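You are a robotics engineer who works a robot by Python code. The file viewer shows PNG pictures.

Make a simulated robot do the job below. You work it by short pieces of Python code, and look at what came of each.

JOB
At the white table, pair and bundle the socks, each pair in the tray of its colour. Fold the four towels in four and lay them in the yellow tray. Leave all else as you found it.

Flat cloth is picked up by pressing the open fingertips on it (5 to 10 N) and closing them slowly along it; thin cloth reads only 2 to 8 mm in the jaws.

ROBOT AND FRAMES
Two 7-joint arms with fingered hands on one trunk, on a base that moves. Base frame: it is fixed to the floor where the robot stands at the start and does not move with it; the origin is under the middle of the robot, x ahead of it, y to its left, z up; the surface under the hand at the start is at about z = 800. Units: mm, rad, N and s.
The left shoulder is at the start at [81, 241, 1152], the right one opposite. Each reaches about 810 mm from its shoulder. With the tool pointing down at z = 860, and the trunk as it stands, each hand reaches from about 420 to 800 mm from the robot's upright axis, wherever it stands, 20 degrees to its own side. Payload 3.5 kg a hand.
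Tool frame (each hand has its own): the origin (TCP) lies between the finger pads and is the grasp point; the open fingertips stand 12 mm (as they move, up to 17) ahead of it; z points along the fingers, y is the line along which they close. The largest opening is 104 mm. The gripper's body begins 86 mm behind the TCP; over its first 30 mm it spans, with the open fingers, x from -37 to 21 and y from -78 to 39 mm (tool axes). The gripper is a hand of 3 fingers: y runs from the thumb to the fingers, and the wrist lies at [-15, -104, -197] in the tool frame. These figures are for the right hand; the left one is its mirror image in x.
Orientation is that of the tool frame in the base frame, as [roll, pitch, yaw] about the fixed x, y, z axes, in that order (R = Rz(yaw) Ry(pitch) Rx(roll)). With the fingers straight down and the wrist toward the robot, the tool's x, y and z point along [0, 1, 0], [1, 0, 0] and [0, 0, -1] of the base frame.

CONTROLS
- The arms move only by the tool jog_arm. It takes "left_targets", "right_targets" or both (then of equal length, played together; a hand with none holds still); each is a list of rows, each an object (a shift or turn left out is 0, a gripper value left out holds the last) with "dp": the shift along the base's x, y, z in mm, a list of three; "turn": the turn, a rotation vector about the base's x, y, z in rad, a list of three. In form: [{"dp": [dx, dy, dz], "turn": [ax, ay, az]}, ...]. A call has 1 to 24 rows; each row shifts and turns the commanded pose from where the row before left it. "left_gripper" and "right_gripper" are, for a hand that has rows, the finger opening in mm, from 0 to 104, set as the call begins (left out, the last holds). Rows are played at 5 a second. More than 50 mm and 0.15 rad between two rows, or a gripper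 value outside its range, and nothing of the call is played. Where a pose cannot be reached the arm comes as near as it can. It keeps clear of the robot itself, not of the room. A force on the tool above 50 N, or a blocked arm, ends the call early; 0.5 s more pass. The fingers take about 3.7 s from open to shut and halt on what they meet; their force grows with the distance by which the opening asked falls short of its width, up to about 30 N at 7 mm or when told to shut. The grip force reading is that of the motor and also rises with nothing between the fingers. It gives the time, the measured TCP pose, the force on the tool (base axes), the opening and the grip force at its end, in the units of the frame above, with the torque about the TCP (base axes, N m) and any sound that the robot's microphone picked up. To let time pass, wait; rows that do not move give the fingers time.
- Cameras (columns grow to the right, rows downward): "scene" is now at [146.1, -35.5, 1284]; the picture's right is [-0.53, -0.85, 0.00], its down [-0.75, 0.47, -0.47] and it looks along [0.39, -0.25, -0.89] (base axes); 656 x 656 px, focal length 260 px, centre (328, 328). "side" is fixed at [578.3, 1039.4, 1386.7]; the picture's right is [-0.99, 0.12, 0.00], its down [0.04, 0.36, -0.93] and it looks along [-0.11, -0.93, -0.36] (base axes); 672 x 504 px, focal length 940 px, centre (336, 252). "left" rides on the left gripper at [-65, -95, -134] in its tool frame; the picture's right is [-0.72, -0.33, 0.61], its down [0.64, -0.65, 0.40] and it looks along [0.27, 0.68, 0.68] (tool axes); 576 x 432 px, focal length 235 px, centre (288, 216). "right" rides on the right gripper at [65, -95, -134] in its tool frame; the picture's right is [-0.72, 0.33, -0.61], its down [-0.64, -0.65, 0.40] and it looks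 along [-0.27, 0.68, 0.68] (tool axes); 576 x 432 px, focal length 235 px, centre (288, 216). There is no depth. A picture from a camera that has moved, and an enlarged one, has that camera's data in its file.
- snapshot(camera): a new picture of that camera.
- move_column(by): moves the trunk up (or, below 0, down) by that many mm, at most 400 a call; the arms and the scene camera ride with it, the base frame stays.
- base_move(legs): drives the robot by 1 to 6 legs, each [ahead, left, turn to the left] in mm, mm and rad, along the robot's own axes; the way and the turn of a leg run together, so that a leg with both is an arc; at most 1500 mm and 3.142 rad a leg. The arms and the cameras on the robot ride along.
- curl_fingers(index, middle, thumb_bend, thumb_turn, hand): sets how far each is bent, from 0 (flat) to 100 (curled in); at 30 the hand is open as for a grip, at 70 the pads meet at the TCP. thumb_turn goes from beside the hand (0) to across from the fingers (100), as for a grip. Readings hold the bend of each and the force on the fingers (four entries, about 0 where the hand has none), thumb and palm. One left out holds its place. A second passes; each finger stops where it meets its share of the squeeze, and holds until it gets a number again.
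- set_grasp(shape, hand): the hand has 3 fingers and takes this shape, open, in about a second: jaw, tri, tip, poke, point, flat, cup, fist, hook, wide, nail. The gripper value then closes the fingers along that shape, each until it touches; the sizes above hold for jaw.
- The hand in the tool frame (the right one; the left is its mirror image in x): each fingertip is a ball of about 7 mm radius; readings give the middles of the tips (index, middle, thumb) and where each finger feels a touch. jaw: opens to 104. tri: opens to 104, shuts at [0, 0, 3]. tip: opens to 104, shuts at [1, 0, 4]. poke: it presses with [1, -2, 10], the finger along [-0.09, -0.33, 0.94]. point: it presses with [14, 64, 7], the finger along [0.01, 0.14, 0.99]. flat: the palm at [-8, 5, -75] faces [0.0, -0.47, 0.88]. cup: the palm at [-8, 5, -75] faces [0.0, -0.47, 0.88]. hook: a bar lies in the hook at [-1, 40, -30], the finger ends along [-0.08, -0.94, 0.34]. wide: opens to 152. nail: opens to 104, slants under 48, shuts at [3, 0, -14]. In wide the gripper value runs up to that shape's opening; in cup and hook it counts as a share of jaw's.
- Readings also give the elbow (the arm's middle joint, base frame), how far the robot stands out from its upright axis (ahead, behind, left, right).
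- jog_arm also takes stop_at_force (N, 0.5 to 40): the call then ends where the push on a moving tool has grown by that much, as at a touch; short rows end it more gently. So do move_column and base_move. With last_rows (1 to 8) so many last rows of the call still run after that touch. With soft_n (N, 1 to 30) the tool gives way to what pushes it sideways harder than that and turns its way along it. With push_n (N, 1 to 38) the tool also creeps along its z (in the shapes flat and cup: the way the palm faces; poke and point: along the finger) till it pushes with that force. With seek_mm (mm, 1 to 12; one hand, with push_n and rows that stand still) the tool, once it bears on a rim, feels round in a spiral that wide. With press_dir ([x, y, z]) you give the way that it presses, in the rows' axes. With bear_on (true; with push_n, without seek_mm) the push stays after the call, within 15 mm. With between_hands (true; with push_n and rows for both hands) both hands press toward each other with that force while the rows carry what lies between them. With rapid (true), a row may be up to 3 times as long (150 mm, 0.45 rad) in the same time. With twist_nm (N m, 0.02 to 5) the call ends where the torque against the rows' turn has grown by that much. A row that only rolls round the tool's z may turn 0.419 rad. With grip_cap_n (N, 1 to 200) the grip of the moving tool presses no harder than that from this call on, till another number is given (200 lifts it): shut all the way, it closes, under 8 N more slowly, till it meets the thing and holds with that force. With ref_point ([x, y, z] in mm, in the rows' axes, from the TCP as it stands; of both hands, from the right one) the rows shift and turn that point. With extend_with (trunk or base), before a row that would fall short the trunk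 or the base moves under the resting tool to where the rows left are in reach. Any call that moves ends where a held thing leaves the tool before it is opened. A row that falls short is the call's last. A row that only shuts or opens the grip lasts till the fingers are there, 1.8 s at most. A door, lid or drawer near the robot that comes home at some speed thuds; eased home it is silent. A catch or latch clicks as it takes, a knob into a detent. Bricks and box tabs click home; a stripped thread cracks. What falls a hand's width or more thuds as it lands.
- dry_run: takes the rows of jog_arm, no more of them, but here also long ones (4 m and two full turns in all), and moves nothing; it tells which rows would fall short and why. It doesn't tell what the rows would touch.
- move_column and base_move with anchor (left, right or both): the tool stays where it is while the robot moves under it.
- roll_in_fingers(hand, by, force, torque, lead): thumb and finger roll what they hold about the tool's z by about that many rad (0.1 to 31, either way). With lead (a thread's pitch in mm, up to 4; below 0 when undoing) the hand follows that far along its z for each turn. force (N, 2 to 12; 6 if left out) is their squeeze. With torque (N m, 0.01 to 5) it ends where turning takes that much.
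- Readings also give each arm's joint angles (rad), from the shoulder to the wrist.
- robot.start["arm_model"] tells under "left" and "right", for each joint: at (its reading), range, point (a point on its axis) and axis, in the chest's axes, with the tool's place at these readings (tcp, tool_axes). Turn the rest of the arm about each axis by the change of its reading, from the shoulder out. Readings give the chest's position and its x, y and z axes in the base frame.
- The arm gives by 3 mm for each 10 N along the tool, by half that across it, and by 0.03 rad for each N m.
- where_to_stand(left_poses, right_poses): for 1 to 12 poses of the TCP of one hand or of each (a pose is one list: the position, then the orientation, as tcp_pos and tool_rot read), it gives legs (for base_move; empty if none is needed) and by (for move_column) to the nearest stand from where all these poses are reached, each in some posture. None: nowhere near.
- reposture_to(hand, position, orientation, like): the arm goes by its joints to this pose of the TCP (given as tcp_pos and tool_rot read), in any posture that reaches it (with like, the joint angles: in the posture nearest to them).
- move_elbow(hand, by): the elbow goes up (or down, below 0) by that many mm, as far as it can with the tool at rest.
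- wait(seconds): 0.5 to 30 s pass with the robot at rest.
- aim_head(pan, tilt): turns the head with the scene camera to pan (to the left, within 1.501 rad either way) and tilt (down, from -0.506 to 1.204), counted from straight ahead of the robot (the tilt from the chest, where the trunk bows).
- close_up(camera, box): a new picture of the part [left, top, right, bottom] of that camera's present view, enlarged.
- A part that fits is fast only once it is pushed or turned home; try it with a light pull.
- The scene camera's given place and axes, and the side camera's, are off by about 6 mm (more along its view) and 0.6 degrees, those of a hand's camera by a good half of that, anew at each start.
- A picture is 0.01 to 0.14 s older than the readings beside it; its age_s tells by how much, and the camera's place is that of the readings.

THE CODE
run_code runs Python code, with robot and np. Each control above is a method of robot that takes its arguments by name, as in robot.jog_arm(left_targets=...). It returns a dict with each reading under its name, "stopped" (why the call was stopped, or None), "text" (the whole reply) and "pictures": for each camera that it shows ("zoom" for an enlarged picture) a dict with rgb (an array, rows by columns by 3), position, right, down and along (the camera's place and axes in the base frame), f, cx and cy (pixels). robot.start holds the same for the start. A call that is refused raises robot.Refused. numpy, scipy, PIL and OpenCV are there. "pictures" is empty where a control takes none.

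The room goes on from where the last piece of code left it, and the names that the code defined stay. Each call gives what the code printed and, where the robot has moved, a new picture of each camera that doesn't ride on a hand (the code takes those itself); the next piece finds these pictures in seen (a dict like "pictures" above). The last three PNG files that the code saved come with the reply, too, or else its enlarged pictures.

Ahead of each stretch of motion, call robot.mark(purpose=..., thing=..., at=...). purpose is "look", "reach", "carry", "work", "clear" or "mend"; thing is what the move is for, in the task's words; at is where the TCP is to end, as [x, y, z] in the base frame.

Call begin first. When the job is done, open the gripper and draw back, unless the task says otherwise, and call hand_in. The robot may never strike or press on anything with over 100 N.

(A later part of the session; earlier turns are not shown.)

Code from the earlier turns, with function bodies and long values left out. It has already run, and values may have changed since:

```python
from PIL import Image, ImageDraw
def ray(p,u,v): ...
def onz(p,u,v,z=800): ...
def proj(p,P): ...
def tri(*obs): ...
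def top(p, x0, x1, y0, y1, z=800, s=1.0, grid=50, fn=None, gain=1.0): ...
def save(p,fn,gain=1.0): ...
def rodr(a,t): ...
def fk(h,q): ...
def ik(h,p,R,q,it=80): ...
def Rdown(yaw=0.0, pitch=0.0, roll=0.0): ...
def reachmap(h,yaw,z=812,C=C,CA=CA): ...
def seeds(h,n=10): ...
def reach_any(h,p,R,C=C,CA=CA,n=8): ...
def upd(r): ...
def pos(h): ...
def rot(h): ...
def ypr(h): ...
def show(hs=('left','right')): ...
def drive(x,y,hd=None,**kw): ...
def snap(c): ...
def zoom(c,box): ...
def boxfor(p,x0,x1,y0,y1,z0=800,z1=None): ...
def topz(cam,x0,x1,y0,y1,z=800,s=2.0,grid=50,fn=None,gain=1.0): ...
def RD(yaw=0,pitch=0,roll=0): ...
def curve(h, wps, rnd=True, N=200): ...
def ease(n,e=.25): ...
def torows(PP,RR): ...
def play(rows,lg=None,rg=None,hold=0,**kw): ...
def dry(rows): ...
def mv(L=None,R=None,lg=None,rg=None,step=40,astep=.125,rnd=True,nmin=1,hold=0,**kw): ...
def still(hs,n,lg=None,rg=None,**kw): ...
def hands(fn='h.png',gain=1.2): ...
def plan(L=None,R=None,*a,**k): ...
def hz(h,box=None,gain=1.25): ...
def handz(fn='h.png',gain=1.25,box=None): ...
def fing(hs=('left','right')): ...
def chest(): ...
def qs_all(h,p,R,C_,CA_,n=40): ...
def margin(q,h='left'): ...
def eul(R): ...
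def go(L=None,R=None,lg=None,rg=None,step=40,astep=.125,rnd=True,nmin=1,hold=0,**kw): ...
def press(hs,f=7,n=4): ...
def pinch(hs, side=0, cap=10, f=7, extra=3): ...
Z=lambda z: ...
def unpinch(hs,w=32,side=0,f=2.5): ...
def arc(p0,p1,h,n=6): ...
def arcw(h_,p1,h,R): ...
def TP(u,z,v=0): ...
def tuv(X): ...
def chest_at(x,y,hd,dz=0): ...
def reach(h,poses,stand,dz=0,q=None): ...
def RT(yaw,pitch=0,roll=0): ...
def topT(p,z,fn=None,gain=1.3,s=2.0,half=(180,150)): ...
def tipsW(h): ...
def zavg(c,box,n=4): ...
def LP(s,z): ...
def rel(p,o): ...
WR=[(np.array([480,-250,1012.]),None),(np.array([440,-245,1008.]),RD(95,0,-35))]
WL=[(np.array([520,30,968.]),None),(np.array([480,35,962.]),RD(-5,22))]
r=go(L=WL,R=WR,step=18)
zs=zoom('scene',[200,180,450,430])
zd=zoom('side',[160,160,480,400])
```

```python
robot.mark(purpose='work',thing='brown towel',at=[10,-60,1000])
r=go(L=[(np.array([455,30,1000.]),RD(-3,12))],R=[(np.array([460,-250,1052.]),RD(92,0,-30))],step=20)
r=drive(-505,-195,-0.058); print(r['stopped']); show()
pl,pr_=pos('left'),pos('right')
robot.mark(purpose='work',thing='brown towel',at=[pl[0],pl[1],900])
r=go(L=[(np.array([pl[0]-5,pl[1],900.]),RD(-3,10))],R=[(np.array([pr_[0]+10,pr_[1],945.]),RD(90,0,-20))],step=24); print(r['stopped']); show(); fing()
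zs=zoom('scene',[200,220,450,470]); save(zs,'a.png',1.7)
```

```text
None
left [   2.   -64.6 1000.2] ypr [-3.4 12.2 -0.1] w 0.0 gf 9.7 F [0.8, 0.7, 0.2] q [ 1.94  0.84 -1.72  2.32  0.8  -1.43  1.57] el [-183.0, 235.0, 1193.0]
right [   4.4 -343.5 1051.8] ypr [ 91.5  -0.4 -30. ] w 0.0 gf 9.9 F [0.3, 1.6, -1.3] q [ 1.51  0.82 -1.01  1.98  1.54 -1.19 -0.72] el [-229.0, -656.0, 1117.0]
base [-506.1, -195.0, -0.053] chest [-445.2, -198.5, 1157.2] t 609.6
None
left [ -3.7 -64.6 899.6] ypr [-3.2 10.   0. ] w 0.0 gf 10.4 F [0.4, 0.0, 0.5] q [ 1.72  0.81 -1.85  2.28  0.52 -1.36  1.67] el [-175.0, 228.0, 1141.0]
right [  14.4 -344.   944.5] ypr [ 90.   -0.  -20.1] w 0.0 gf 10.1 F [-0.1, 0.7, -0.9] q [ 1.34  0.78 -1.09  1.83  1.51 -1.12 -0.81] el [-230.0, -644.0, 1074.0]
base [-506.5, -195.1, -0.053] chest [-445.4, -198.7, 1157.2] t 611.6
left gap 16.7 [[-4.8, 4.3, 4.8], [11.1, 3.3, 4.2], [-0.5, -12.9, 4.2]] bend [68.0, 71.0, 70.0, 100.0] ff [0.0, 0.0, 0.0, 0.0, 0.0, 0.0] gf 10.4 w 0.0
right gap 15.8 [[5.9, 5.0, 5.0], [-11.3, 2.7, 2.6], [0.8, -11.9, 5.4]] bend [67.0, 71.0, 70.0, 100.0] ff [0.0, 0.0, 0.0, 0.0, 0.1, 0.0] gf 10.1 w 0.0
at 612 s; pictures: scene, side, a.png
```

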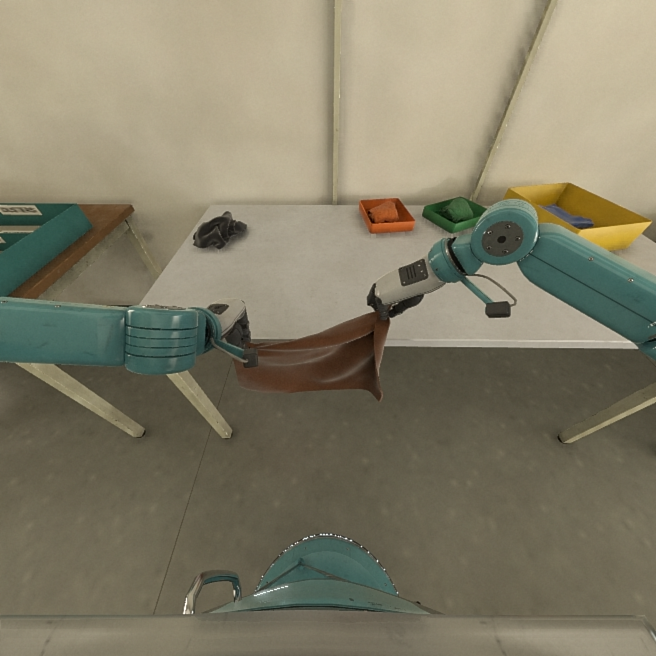

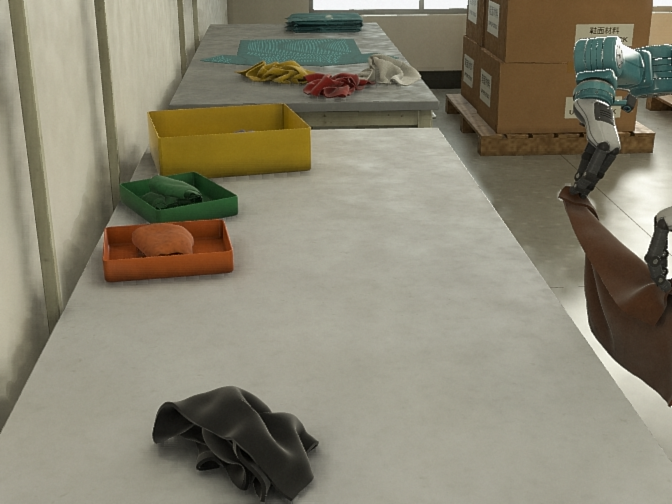

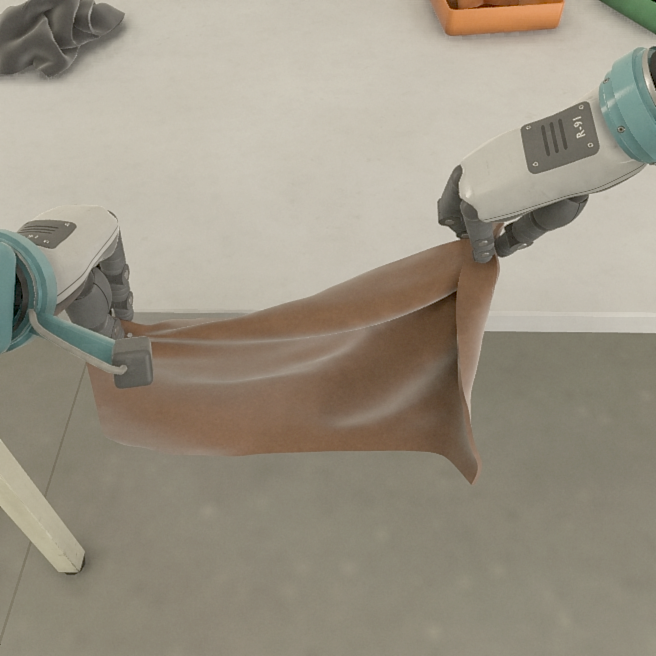

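```python
robot.mark(purpose='work',thing='brown towel',at=[320,-85,885])
r=drive(-275,-208,-0.058); print(r['stopped']); show()
WL=[(np.array([312,-88,880.]),RD(-3,35))]
WR=[(np.array([355,-366,875.]),RD(88,0,-5))]
r=go(L=WL,R=WR,step=20); print(r['stopped']); show(); fing()
zs=zoom('scene',[200,230,450,480]); save(zs,'a.png',1.7)
zd=zoom('side',[330,200,630,425]); save(zd,'b.png',1.5); hands('c.png',1.4)
```

```text
None
left [229.8 -78.2 899.7] ypr [-3.4  9.9  0. ] w 0.0 gf 10.1 F [1.0, -0.1, 0.3] q [ 1.72  0.81 -1.85  2.28  0.52 -1.36  1.67] el [58.0, 215.0, 1141.0]
right [ 246.8 -357.3  944.5] ypr [ 89.9   0.  -19.9] w 0.0 gf 9.9 F [-0.2, 0.8, -0.4] q [ 1.34  0.77 -1.09  1.83  1.51 -1.12 -0.81] el [2.0, -657.0, 1074.0]
base [-273.8, -207.7, -0.053] chest [-212.3, -211.5, 1157.2] t 614.5
None
left [311.6 -88.4 880.6] ypr [-3.3 35.2 -0.3] w 0.0 gf 10.0 F [1.1, 0.7, -0.6] q [ 1.52  0.72 -1.93  2.05 -0.16 -1.34  1.88] el [67.0, 192.0, 1090.0]
right [ 354.8 -365.9  875.8] ypr [87.9 -0.1 -5.1] w 0.0 gf 9.9 F [-0.4, 0.4, 0.0] q [ 1.44  0.3  -1.1   0.75  1.68 -1.32 -1.31] el [76.0, -533.0, 1077.0]
base [-273.3, -207.8, -0.053] chest [-212.3, -211.5, 1157.1] t 616.8
left gap 16.1 [[-4.8, 4.3, 4.8], [11.1, 3.3, 4.2], [-0.3, -12.3, 4.0]] bend [68.0, 71.0, 70.0, 100.0] ff [0.0, 0.0, 0.0, 0.0, 0.0, 0.0] gf 10.0 w 0.0
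right gap 15.8 [[5.9, 5.0, 5.0], [-11.3, 2.7, 2.6], [0.8, -11.9, 5.4]] bend [67.0, 71.0, 70.0, 100.0] ff [0.1, 0.0, 0.0, 0.0, 0.1, 0.0] gf 9.9 w 0.0
at 617 s; pictures: scene, side, a.png, b.png, c.png
```

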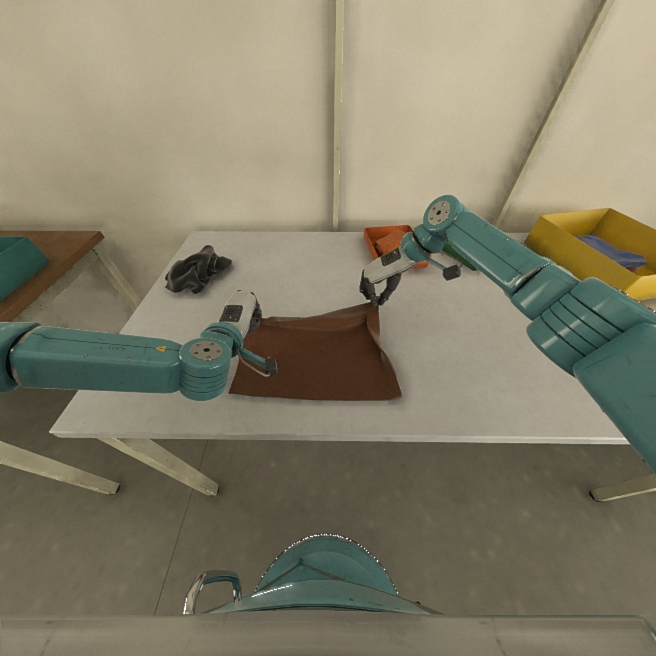

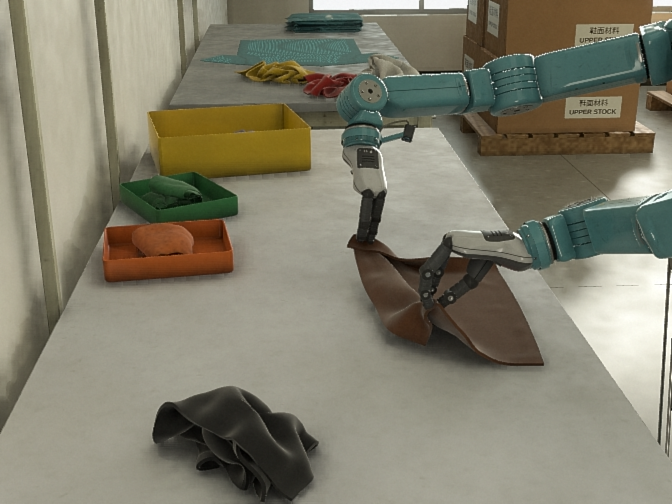

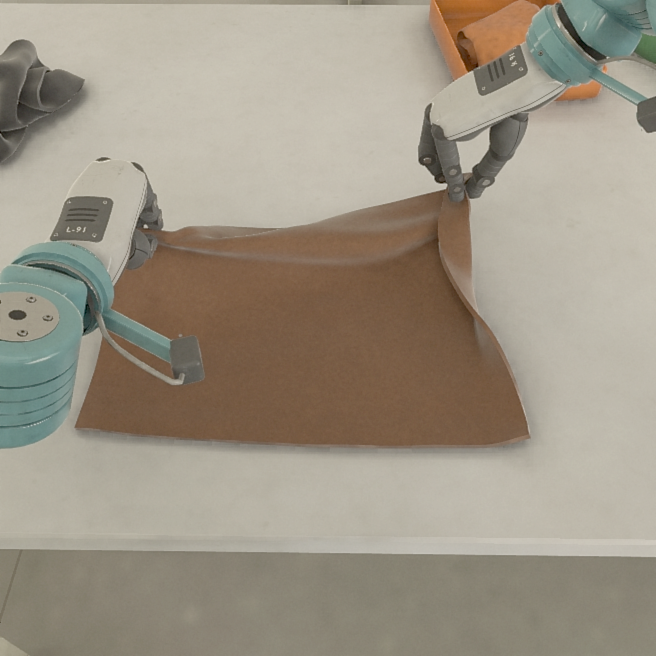

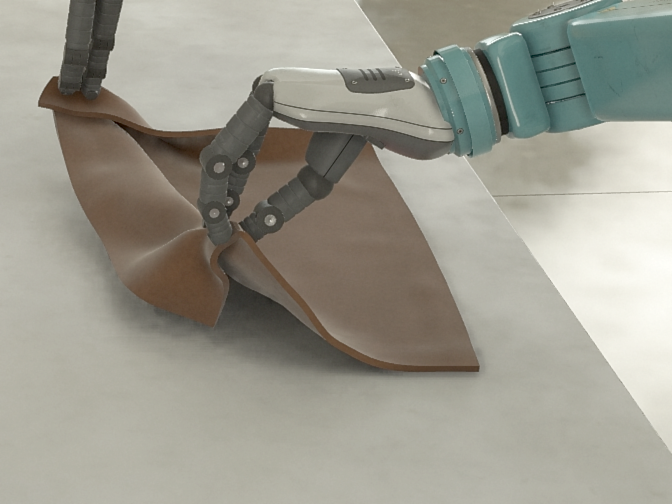

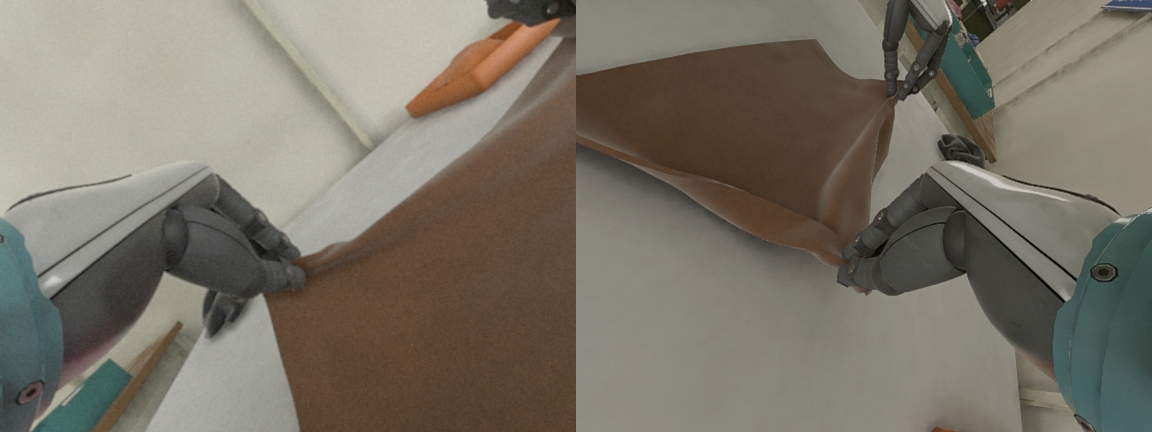

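```python
robot.mark(purpose='work',thing='brown towel',at=[325,-88,856])
r=go(L=[(np.array([325,-88,856.]),RD(-3,45))],R=[(np.array([378,-368,832.]),RD(86,25,-5))],step=14); print(r['stopped'])
robot.mark(purpose='clear',thing='brown towel',at=[345,-70,910])
r=play({'left':[{'dp':[1.5,0,0]}]*5,'right':[{'dp':[0,-1.5,0]}]*5},lg=30,rg=24)
WL=[(np.array([335,-85,880.]),RD(-3,30)),(np.array([345,-60,915.]),RD(-3,10))]
WR=[(np.array([382,-412,840.]),RD(84,14)),(np.array([380,-430,880.]),RD(60,5)),(np.array([360,-410,915.]),RD(20,0))]
r=go(L=WL,R=WR,lg=34,rg=34,step=22,astep=.14); print(r['stopped'])
q=topz('scene',100,480,-460,0,z=803,s=1.8,fn='a.png',gain=1.5)
zd=zoom('side',[330,200,630,425]); save(zd,'b.png',1.5); hands('c.png',1.4)
```

```text
Traceback (most recent call last):
  File "code169", line 2, in <module>
    r=go(L=[(np.array([325,-88,856.]),RD(-3,45))],R=[(np.array([378,-368,832.]),RD(86,25,-5))],step=14); print(r['stopped'])
  File "code18", line 5, in go
    if 'short' in t: raise Exception(t)
                     ^^^^^^^^^^^^^^^^^^
Exception: right hand would fall short: row 3, 4, 5 (row 3: the arm is stretched; short by 5.0 mm and 0.035 rad; the last pose is in reach with the trunk moved by -150.0 mm; with extend_with the robot looks for a place from which the rows are in reach)
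left fingertips at the last pose, as now bent (base frame): [[331.0, -93.0, 855.0], [331.0, -77.0, 856.0], [319.0, -87.0, 844.0]]
right fingertips at the last pose, as now bent (base frame): [[372.0, -361.0, 828.0], [389.0, -365.0, 831.0], [377.0, -376.0, 822.0]]
at 617 s; pictures: scene, side
```

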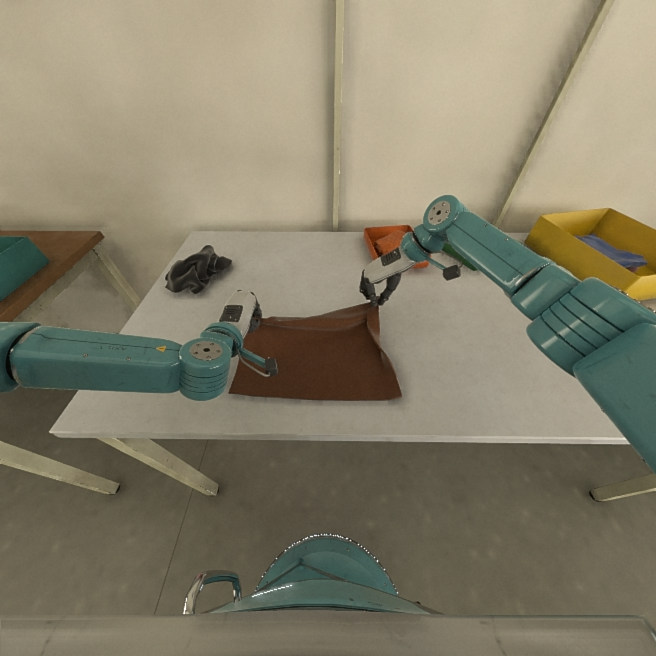

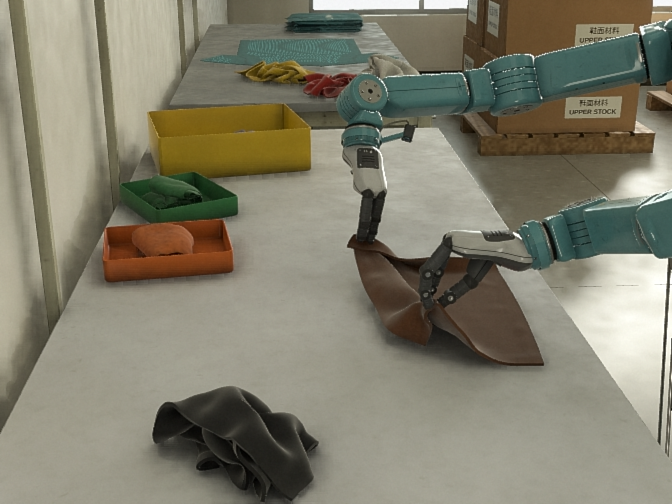

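```python
robot.mark(purpose='work',thing='brown towel',at=[325,-88,856])
r=go(L=[(np.array([325,-88,856.]),RD(-3,45))],R=[(np.array([374,-368,833.]),RD(76,22,-14))],step=14); print(r['stopped'])
robot.mark(purpose='clear',thing='brown towel',at=[345,-60,915])
r=play({'left':[{'dp':[1.5,0,0]}]*5,'right':[{'dp':[0,-1.5,0]}]*5},lg=30,rg=24)
WL=[(np.array([335,-85,880.]),RD(-3,30)),(np.array([345,-60,915.]),RD(-3,10))]
WR=[(np.array([372,-412,842.]),RD(72,14,-10)),(np.array([368,-430,880.]),RD(50,5)),(np.array([355,-410,915.]),RD(15,0))]
r=go(L=WL,R=WR,lg=34,rg=34,step=22,astep=.14); print(r['stopped'])
q=topz('scene',100,480,-460,0,z=803,s=1.8,fn='a.png',gain=1.5)
zd=zoom('side',[330,200,630,425]); save(zd,'b.png',1.5); hands('c.png',1.4)
```

```text
None
None
at 624 s; pictures: scene, side, a.png, b.png, c.png
```

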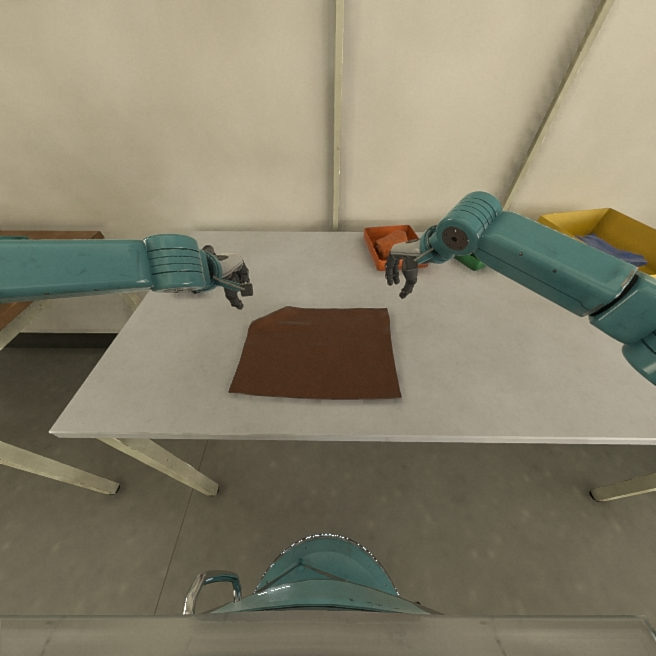

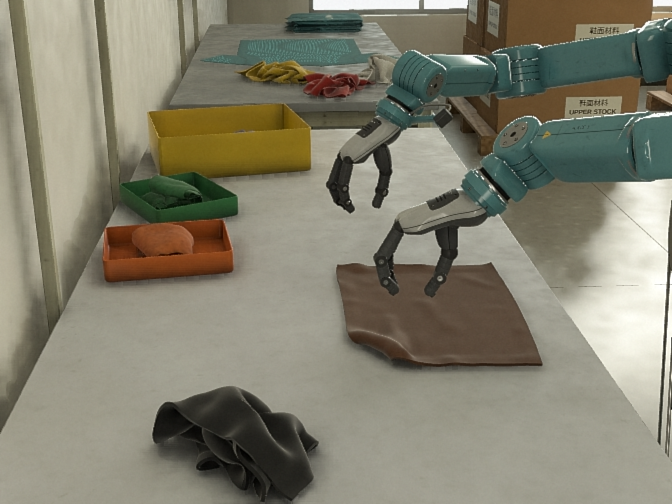

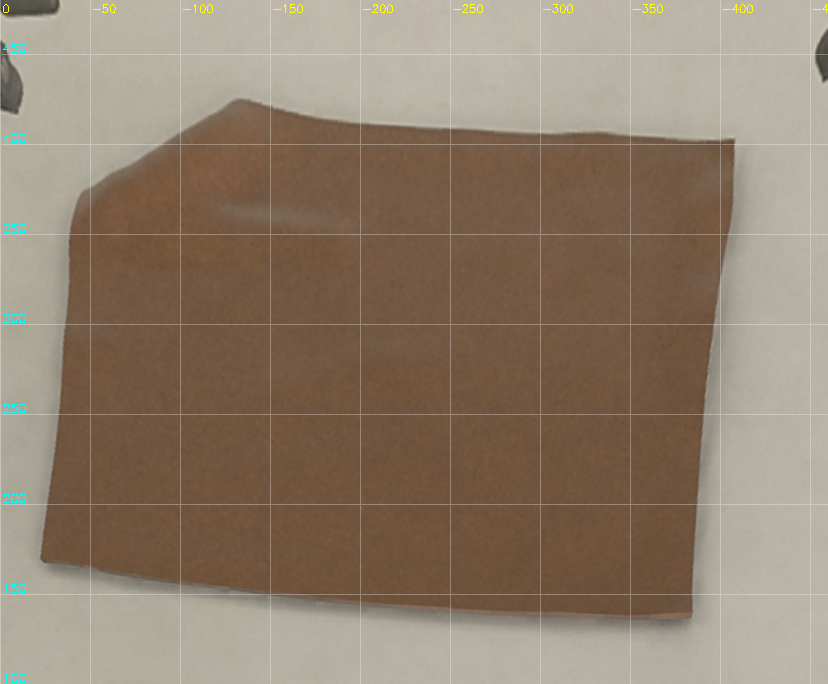

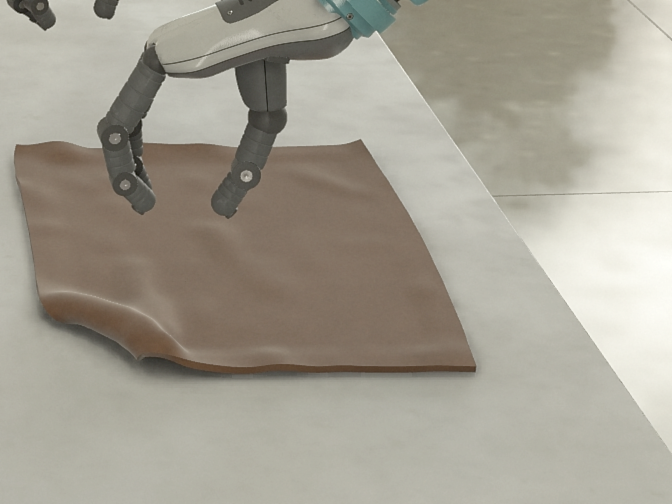

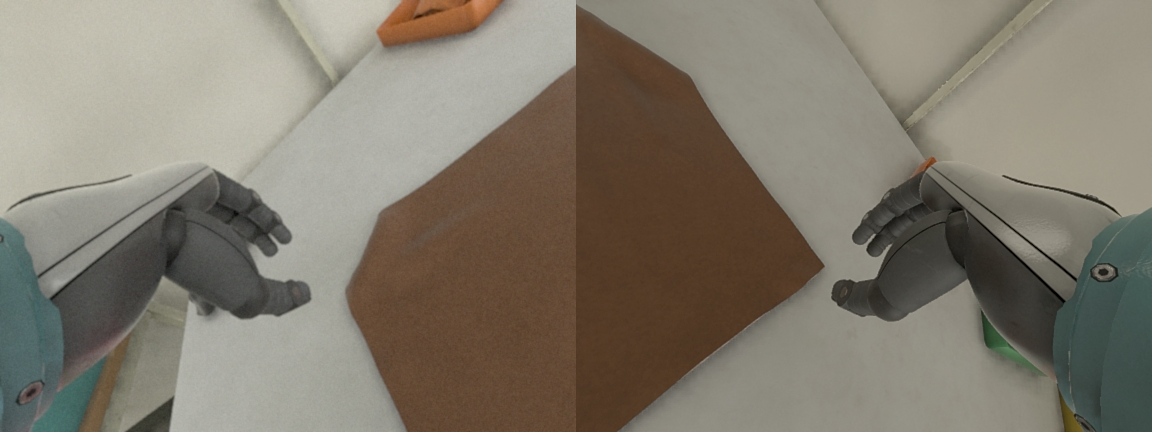

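```python
GL=np.array([386,-148,0.]); GR=np.array([377,-388,0.])
robot.mark(purpose='reach',thing='brown towel',at=(GL+[0,0,813]).tolist())
r=go(L=[(GL+[-10,25,880],RD(-4,3)),(GL+[0,0,848],RD(-4))],R=[(GR+[-8,-5,880],RD(2)),(GR+[0,0,848],RD(-3))],step=20)
hands('c.png',1.4); print(np.round(tipsW('left')),np.round(tipsW('right')))
zl=zavg('left',[190,150,470,360],2); zr=zavg('right',[106,150,386,360],2)
a=top(zl,330,450,-200,-60,z=804,s=3.2,gain=1.5,grid=20); b=top(zr,330,450,-450,-310,z=804,s=3.2,gain=1.5,grid=20)
Image.fromarray(np.hstack([a,b])).save('a.png')
```

```text
[[ 409. -157.  844.]
 [ 410. -139.  844.]
 [ 360. -147.  845.]] [[ 400. -383.  844.]
 [ 399. -400.  842.]
 [ 352. -387.  846.]]
at 626 s; pictures: scene, side, c.png, a.png
```

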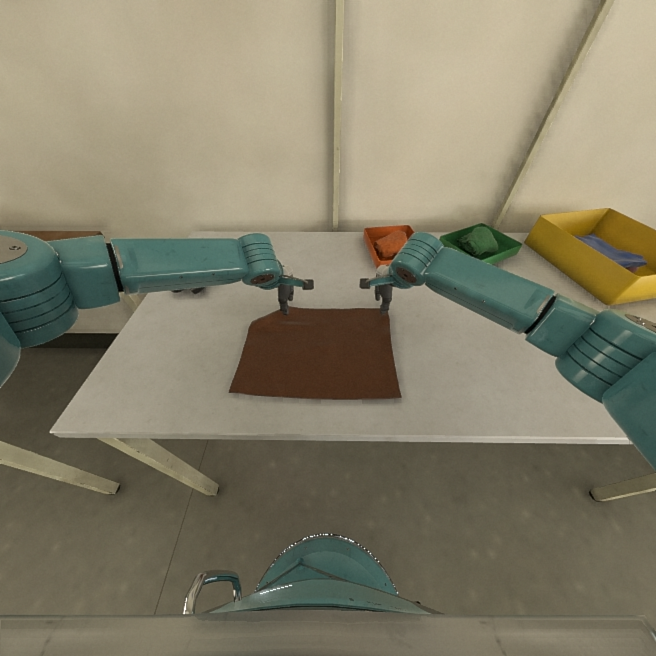

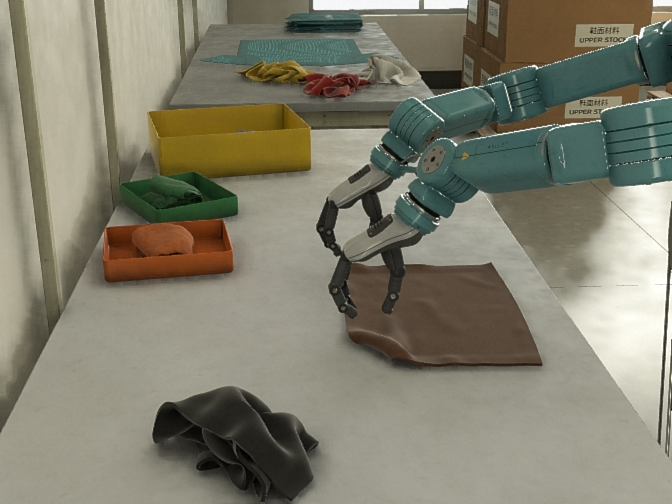

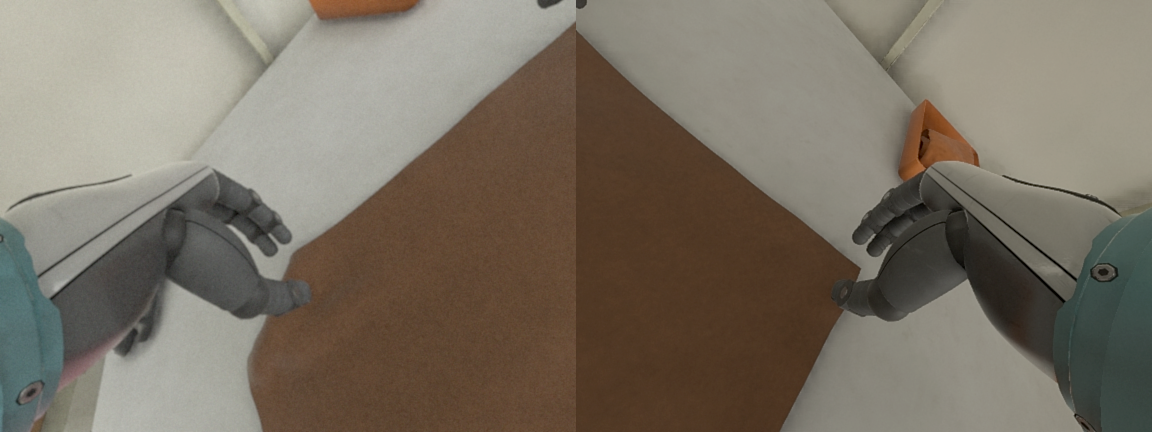

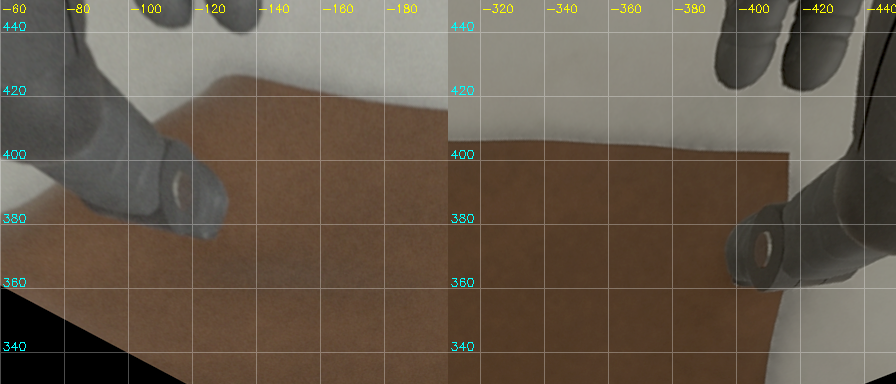

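```python
r=go(L=[(np.array([386,-148,817.]),None)],R=[(np.array([375,-392,817.]),None)],step=14)
press(['left','right'],7); pinch(['left','right'],side=-1,cap=9,f=7); fing(); show()
tL=np.array([198,-134,834.]); tR=np.array([181,-376,832.])
robot.mark(purpose='work',thing='brown towel',at=tL.tolist())
r=go(L=arcw('left',tL,76,RD(-4,33)),R=arcw('right',tR,76,RD(-4,35)),step=22); print(r['stopped']); fing(); show()
zd=zoom('side',[380,200,650,402]); save(zd,'b.png',1.5); hands('c.png',1.4)
```

```text
left gap 18.6 [[-6.2, 6.9, 4.1], [11.4, 8.0, 2.9], [0.6, -11.1, 4.6]] bend [70.0, 70.0, 70.0, 100.0] ff [0.0, 0.0, 0.0, 0.1, 0.0, 0.1] gf 8.9 w 0.7
right gap 16.4 [[6.8, 4.2, 5.9], [-11.4, 6.3, 5.1], [0.3, -11.1, 4.2]] bend [67.0, 70.0, 70.0, 100.0] ff [0.1, 0.1, 0.0, 0.1, 0.0, 0.1] gf 9.2 w 0.0
left [ 371.3 -147.4  813.7] ypr [-4.1 -0.   0.1] w 0.7 gf 8.9 F [0.0, 0.7, 7.4] q [ 1.62  0.34 -1.88  1.31  0.88 -0.93  1.32] el [115.0, 86.0, 1110.0]
right [ 361.  -390.6  815.6] ypr [-2.7 -0.   0.2] w 0.0 gf 9.2 F [-0.8, 0.2, 6.1] q [ 1.29  0.48 -1.32  1.37  0.65 -1.11  0.98] el [43.0, -581.0, 1037.0]
base [-273.3, -207.8, -0.053] chest [-213.2, -211.4, 1156.8] t 630.6
None
left gap 15.8 [[-6.1, 7.4, 4.3], [11.1, 9.4, 4.0], [0.2, -7.4, 3.3]] bend [69.0, 69.0, 70.0, 100.0] ff [0.0, 0.0, 0.1, 0.0, 0.0, 0.0] gf 9.2 w 0.5
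right gap 15.1 [[6.8, 4.2, 5.9], [-11.4, 6.3, 5.1], [0.4, -9.8, 4.2]] bend [67.0, 70.0, 70.0, 100.0] ff [0.1, 0.2, 0.0, 0.0, 0.1, 0.0] gf 9.2 w 0.0
left [ 198.4 -133.   830.7] ypr [-3.9 32.8 -0.1] w 0.5 gf 9.2 F [1.3, 0.7, 0.0] q [ 1.44  0.5  -2.15  2.21 -0.24 -1.74  2.04] el [86.0, 137.0, 1056.0]
right [ 180.  -376.   828.3] ypr [-4.  35.1  0. ] w 0.0 gf 9.2 F [0.3, 1.1, -0.6] q [ 0.88  0.77 -1.6   2.25 -0.57 -1.52  1.64] el [-63.0, -650.0, 974.0]
base [-273.3, -207.8, -0.053] chest [-212.4, -211.3, 1157.7] t 634.1
at 634 s; pictures: scene, side, b.png, c.png
```

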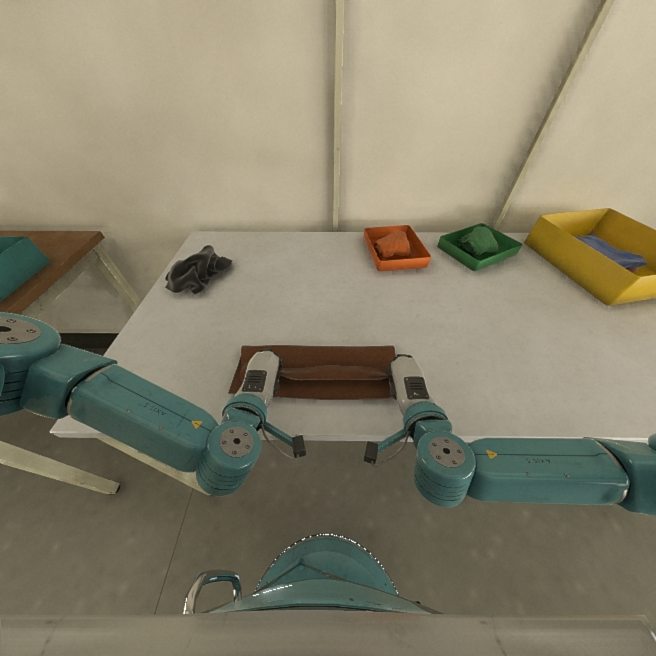

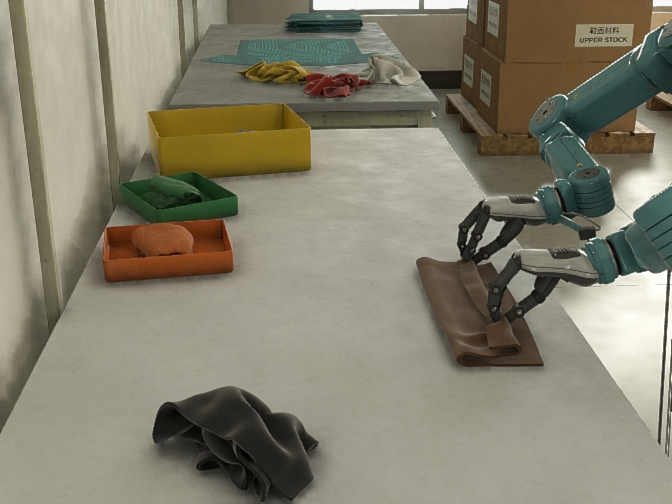

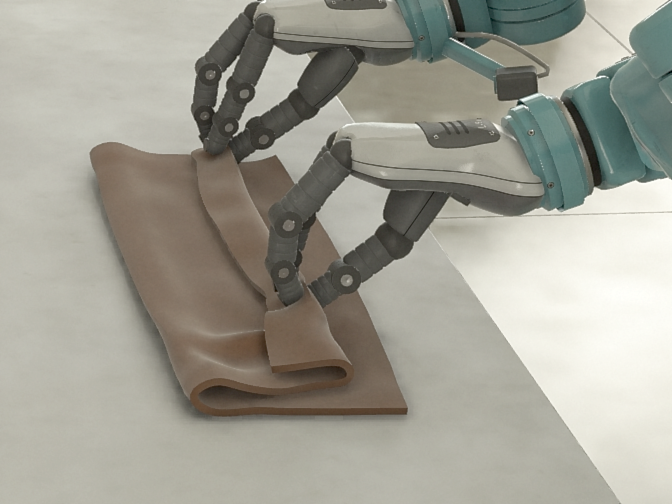

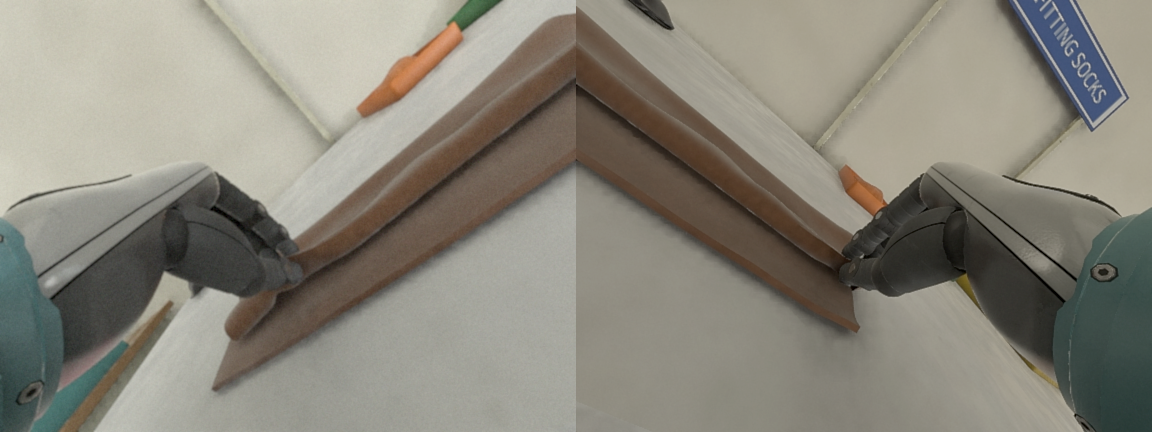

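```python
robot.mark(purpose='clear',thing='brown towel',at=[170,-40,930])
r=still(['left','right'],4,lg=24,rg=24)
pl,pr_=pos('left'),pos('right')
WL=[(pl+[-25,2,6],RD(-4,22)),(pl+[-55,8,22],RD(-4,8)),(pl+[-45,40,70],RD(-4,2)),(np.array([190,10,940.]),RD(-4,0))]
WR=[(pr_+[-25,-2,6],RD(-4,22)),(pr_+[-50,-15,22],RD(-4,8)),(pr_+[-35,-40,70],RD(5,2)),(np.array([205,-400,940.]),RD(30,0))]
r=go(L=WL,R=WR,step=22); print(r['stopped']); show()
q=topz('scene',100,360,-440,20,z=807,s=1.9,fn='a.png',gain=1.5)
zd=zoom('side',[380,220,620,400]); save(zd,'b.png',1.5)
```

```text
None
left [189.9  10.1 940.2] ypr [-4.1  0.3 -0.1] w 23.9 gf 0.0 F [0.6, 0.2, 0.9] q [ 1.84  1.19 -1.75  2.4   0.9  -1.27  1.32] el [-25.0, 289.0, 1162.0]
right [ 204.9 -400.   938.7] ypr [30.   0.   0.1] w 24.8 gf 0.1 F [-0.4, 0.6, 0.2] q [ 1.36  0.96 -1.18  2.14  1.08 -1.2   0.59] el [-34.0, -694.1, 1090.0]
base [-273.3, -207.8, -0.053] chest [-212.3, -211.5, 1157.3] t 639.5
at 640 s; pictures: scene, side, a.png, b.png
```

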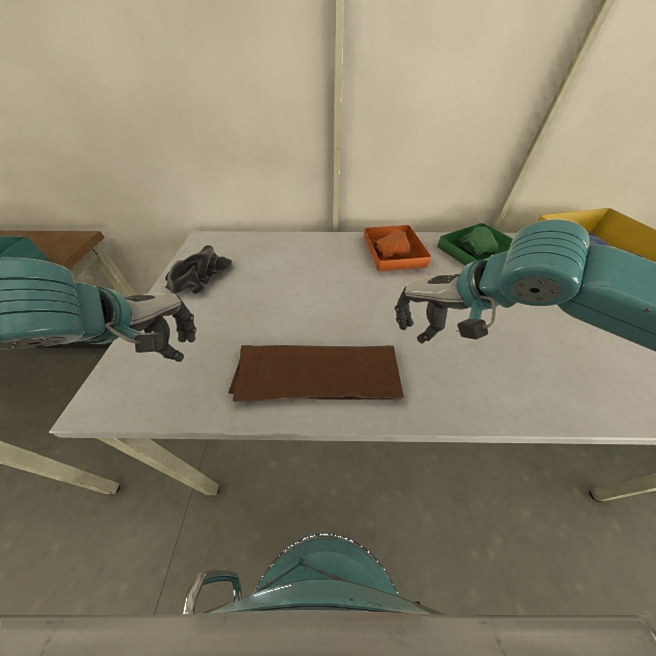

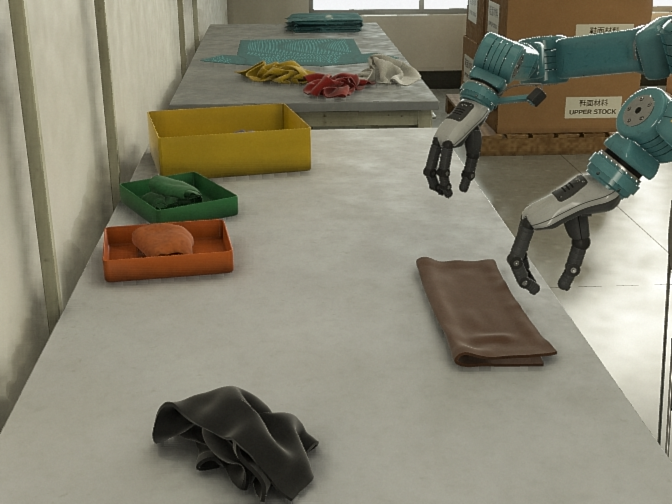

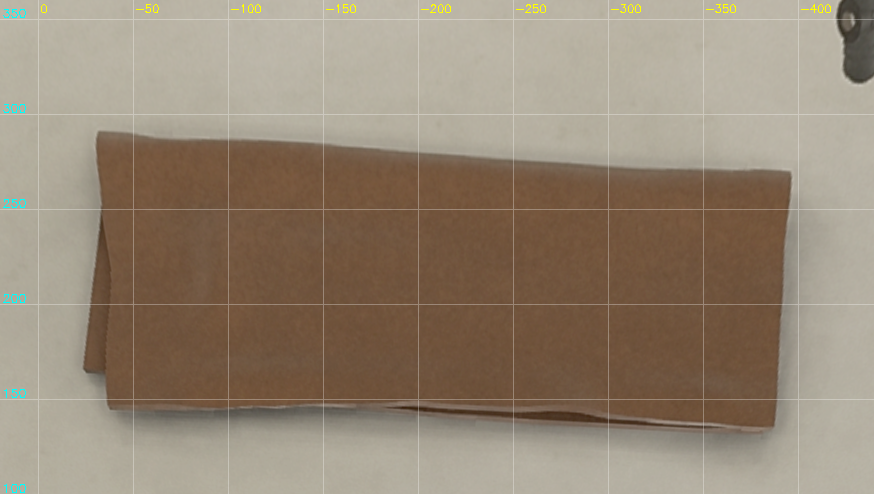

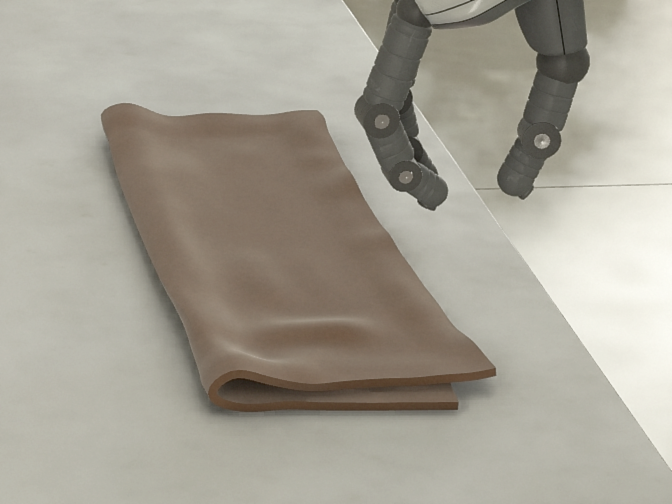

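```python
M=np.array([209,-214,0.])
robot.mark(purpose='reach',thing='brown towel',at=(M+[0,0,817]).tolist())
r=go(R=[(M+[0,-50,900],RD(70)),(M+[0,0,855],RD(86.5)),(M+[0,0,821],None)],rg=52,step=26,astep=.14)
press(['right'],7); pinch(['right'],side=0,cap=10,f=7); fing(['right']); show(['right'])
t=np.array([300,-350,1110.])
robot.mark(purpose='work',thing='brown towel',at=t.tolist())
r=go(R=[(M+[0,0,900],None),(M+[10,-10,1020],RD(78,3)),(t,RD(30,14))],step=28); print(r['stopped']); fing(['right'])
zd=zoom('side',[300,20,540,200]); save(zd,'c.png',1.4); z8=snap('right'); save(z8,'b.png',1.4)
zs=zoom('scene',[290,140,490,340]); save(zs,'a.png',1.6)
```

```text
right gap 20.1 [[5.1, 4.0, 4.4], [-11.5, 6.8, 3.4], [-3.2, -14.7, 3.8]] bend [69.0, 70.0, 69.0, 100.0] ff [0.0, 0.0, 0.0, 0.0, 0.0, 0.0] gf 10.5 w 0.0
right [ 208.5 -213.7  817.2] ypr [86.4 -0.  -0.5] w 0.0 gf 10.5 F [-0.7, 0.1, 7.4] q [ 1.28  0.36 -1.37  1.5   1.46 -1.   -0.56] el [53.0, -546.0, 1028.0]
base [-273.3, -207.8, -0.053] chest [-212.7, -211.5, 1157.0] t 648.6
None
right gap 17.9 [[5.9, 1.3, 3.8], [-11.2, 6.9, 5.3], [-5.1, -13.8, 3.2]] bend [70.0, 69.0, 69.0, 100.0] ff [0.0, 0.1, 0.0, 0.0, 0.0, 0.1] gf 10.2 w 0.0
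at 654 s; pictures: scene, side, c.png, b.png, a.png
```

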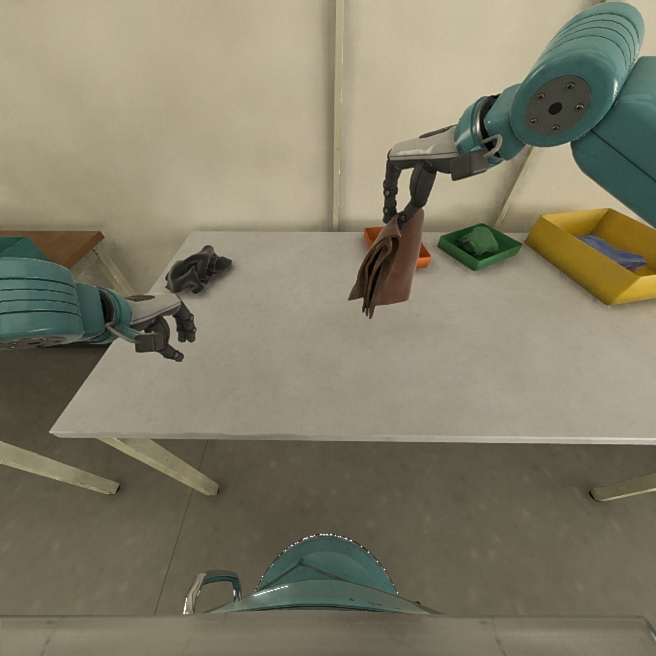

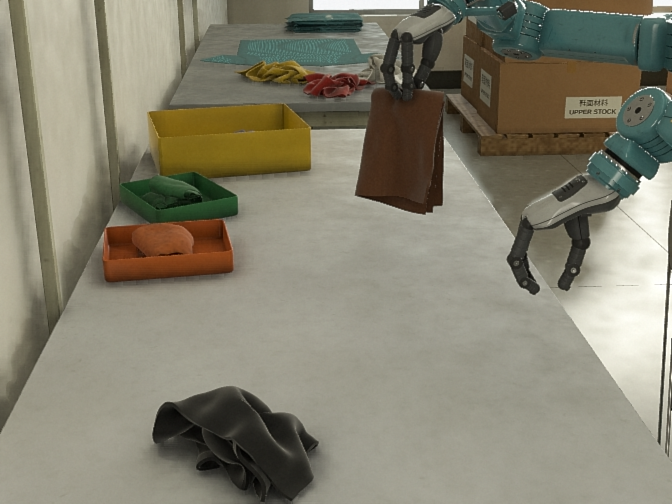

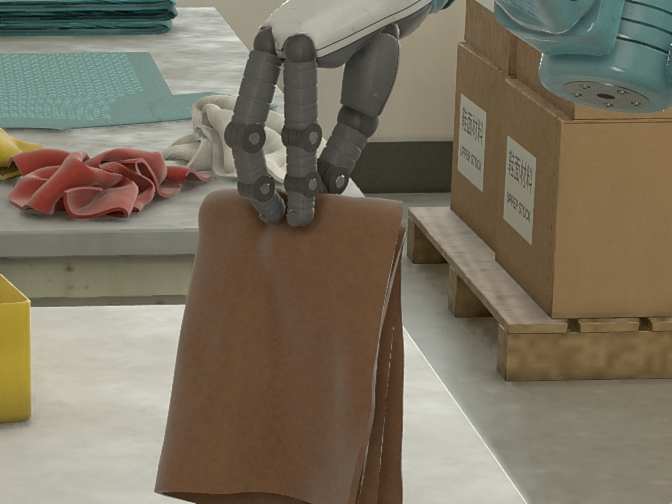

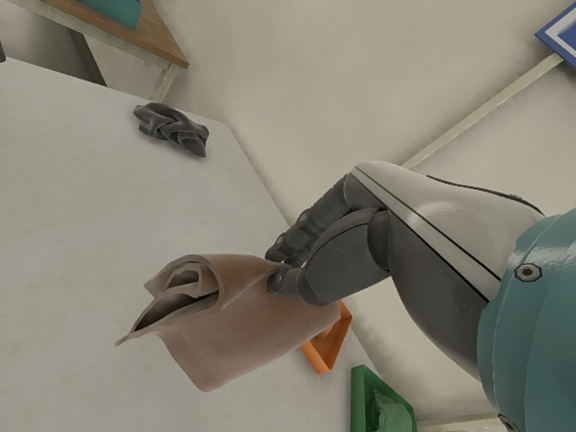

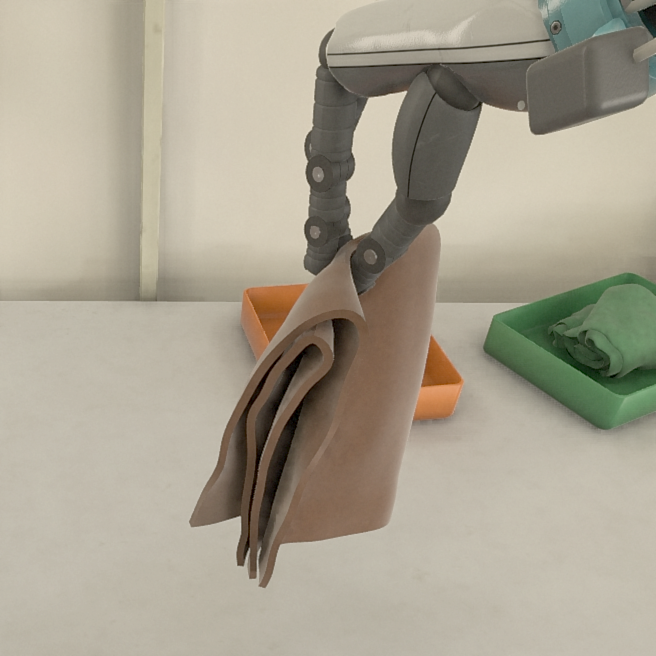

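```python
t=TP(112,1075,10)
robot.mark(purpose='carry',thing='brown towel',at=t.tolist())
r=drive(-100,-965,-0.03); print(r['stopped'])
r=go(R=[(t,RT(-18,20))],step=26); print(r['stopped']); show(); fing(['right'])
upd(robot.wait(seconds=0.5))
zd=zoom('side',[100,0,300,150]); save(zd,'c.png',1.4); z8=snap('right'); save(z8,'b.png',1.4)
zs=zoom('scene',[320,160,490,330]); save(zs,'a.png',1.6)
```

```text
None
None
left [ 358.  -728.1  940.1] ypr [-1.9  0.3 -0.1] w 23.9 gf 0.0 F [0.2, 0.3, 0.8] q [ 1.84  1.18 -1.75  2.4   0.9  -1.27  1.32] el [132.0, -458.0, 1163.0]
right [  680.5 -1106.5  1074.9] ypr [-16.8  18.1   8.7] w 0.0 gf 10.3 F [0.4, 0.5, -0.7] q [ 1.74  0.17 -1.22  0.86  0.61 -1.16  1.07] el [281.0, -1236.0, 1162.0]
base [-97.8, -962.6, -0.015] chest [-35.7, -964.6, 1158.0] t 661.1
right gap 16.7 [[6.5, -0.5, 3.5], [-11.2, 6.9, 5.3], [-8.0, -13.5, 3.3]] bend [71.0, 69.0, 70.0, 100.0] ff [0.0, 0.0, 0.0, 0.0, 0.1, 0.0] gf 10.3 w 0.0
at 663 s; pictures: scene, side, c.png, b.png, a.png
```

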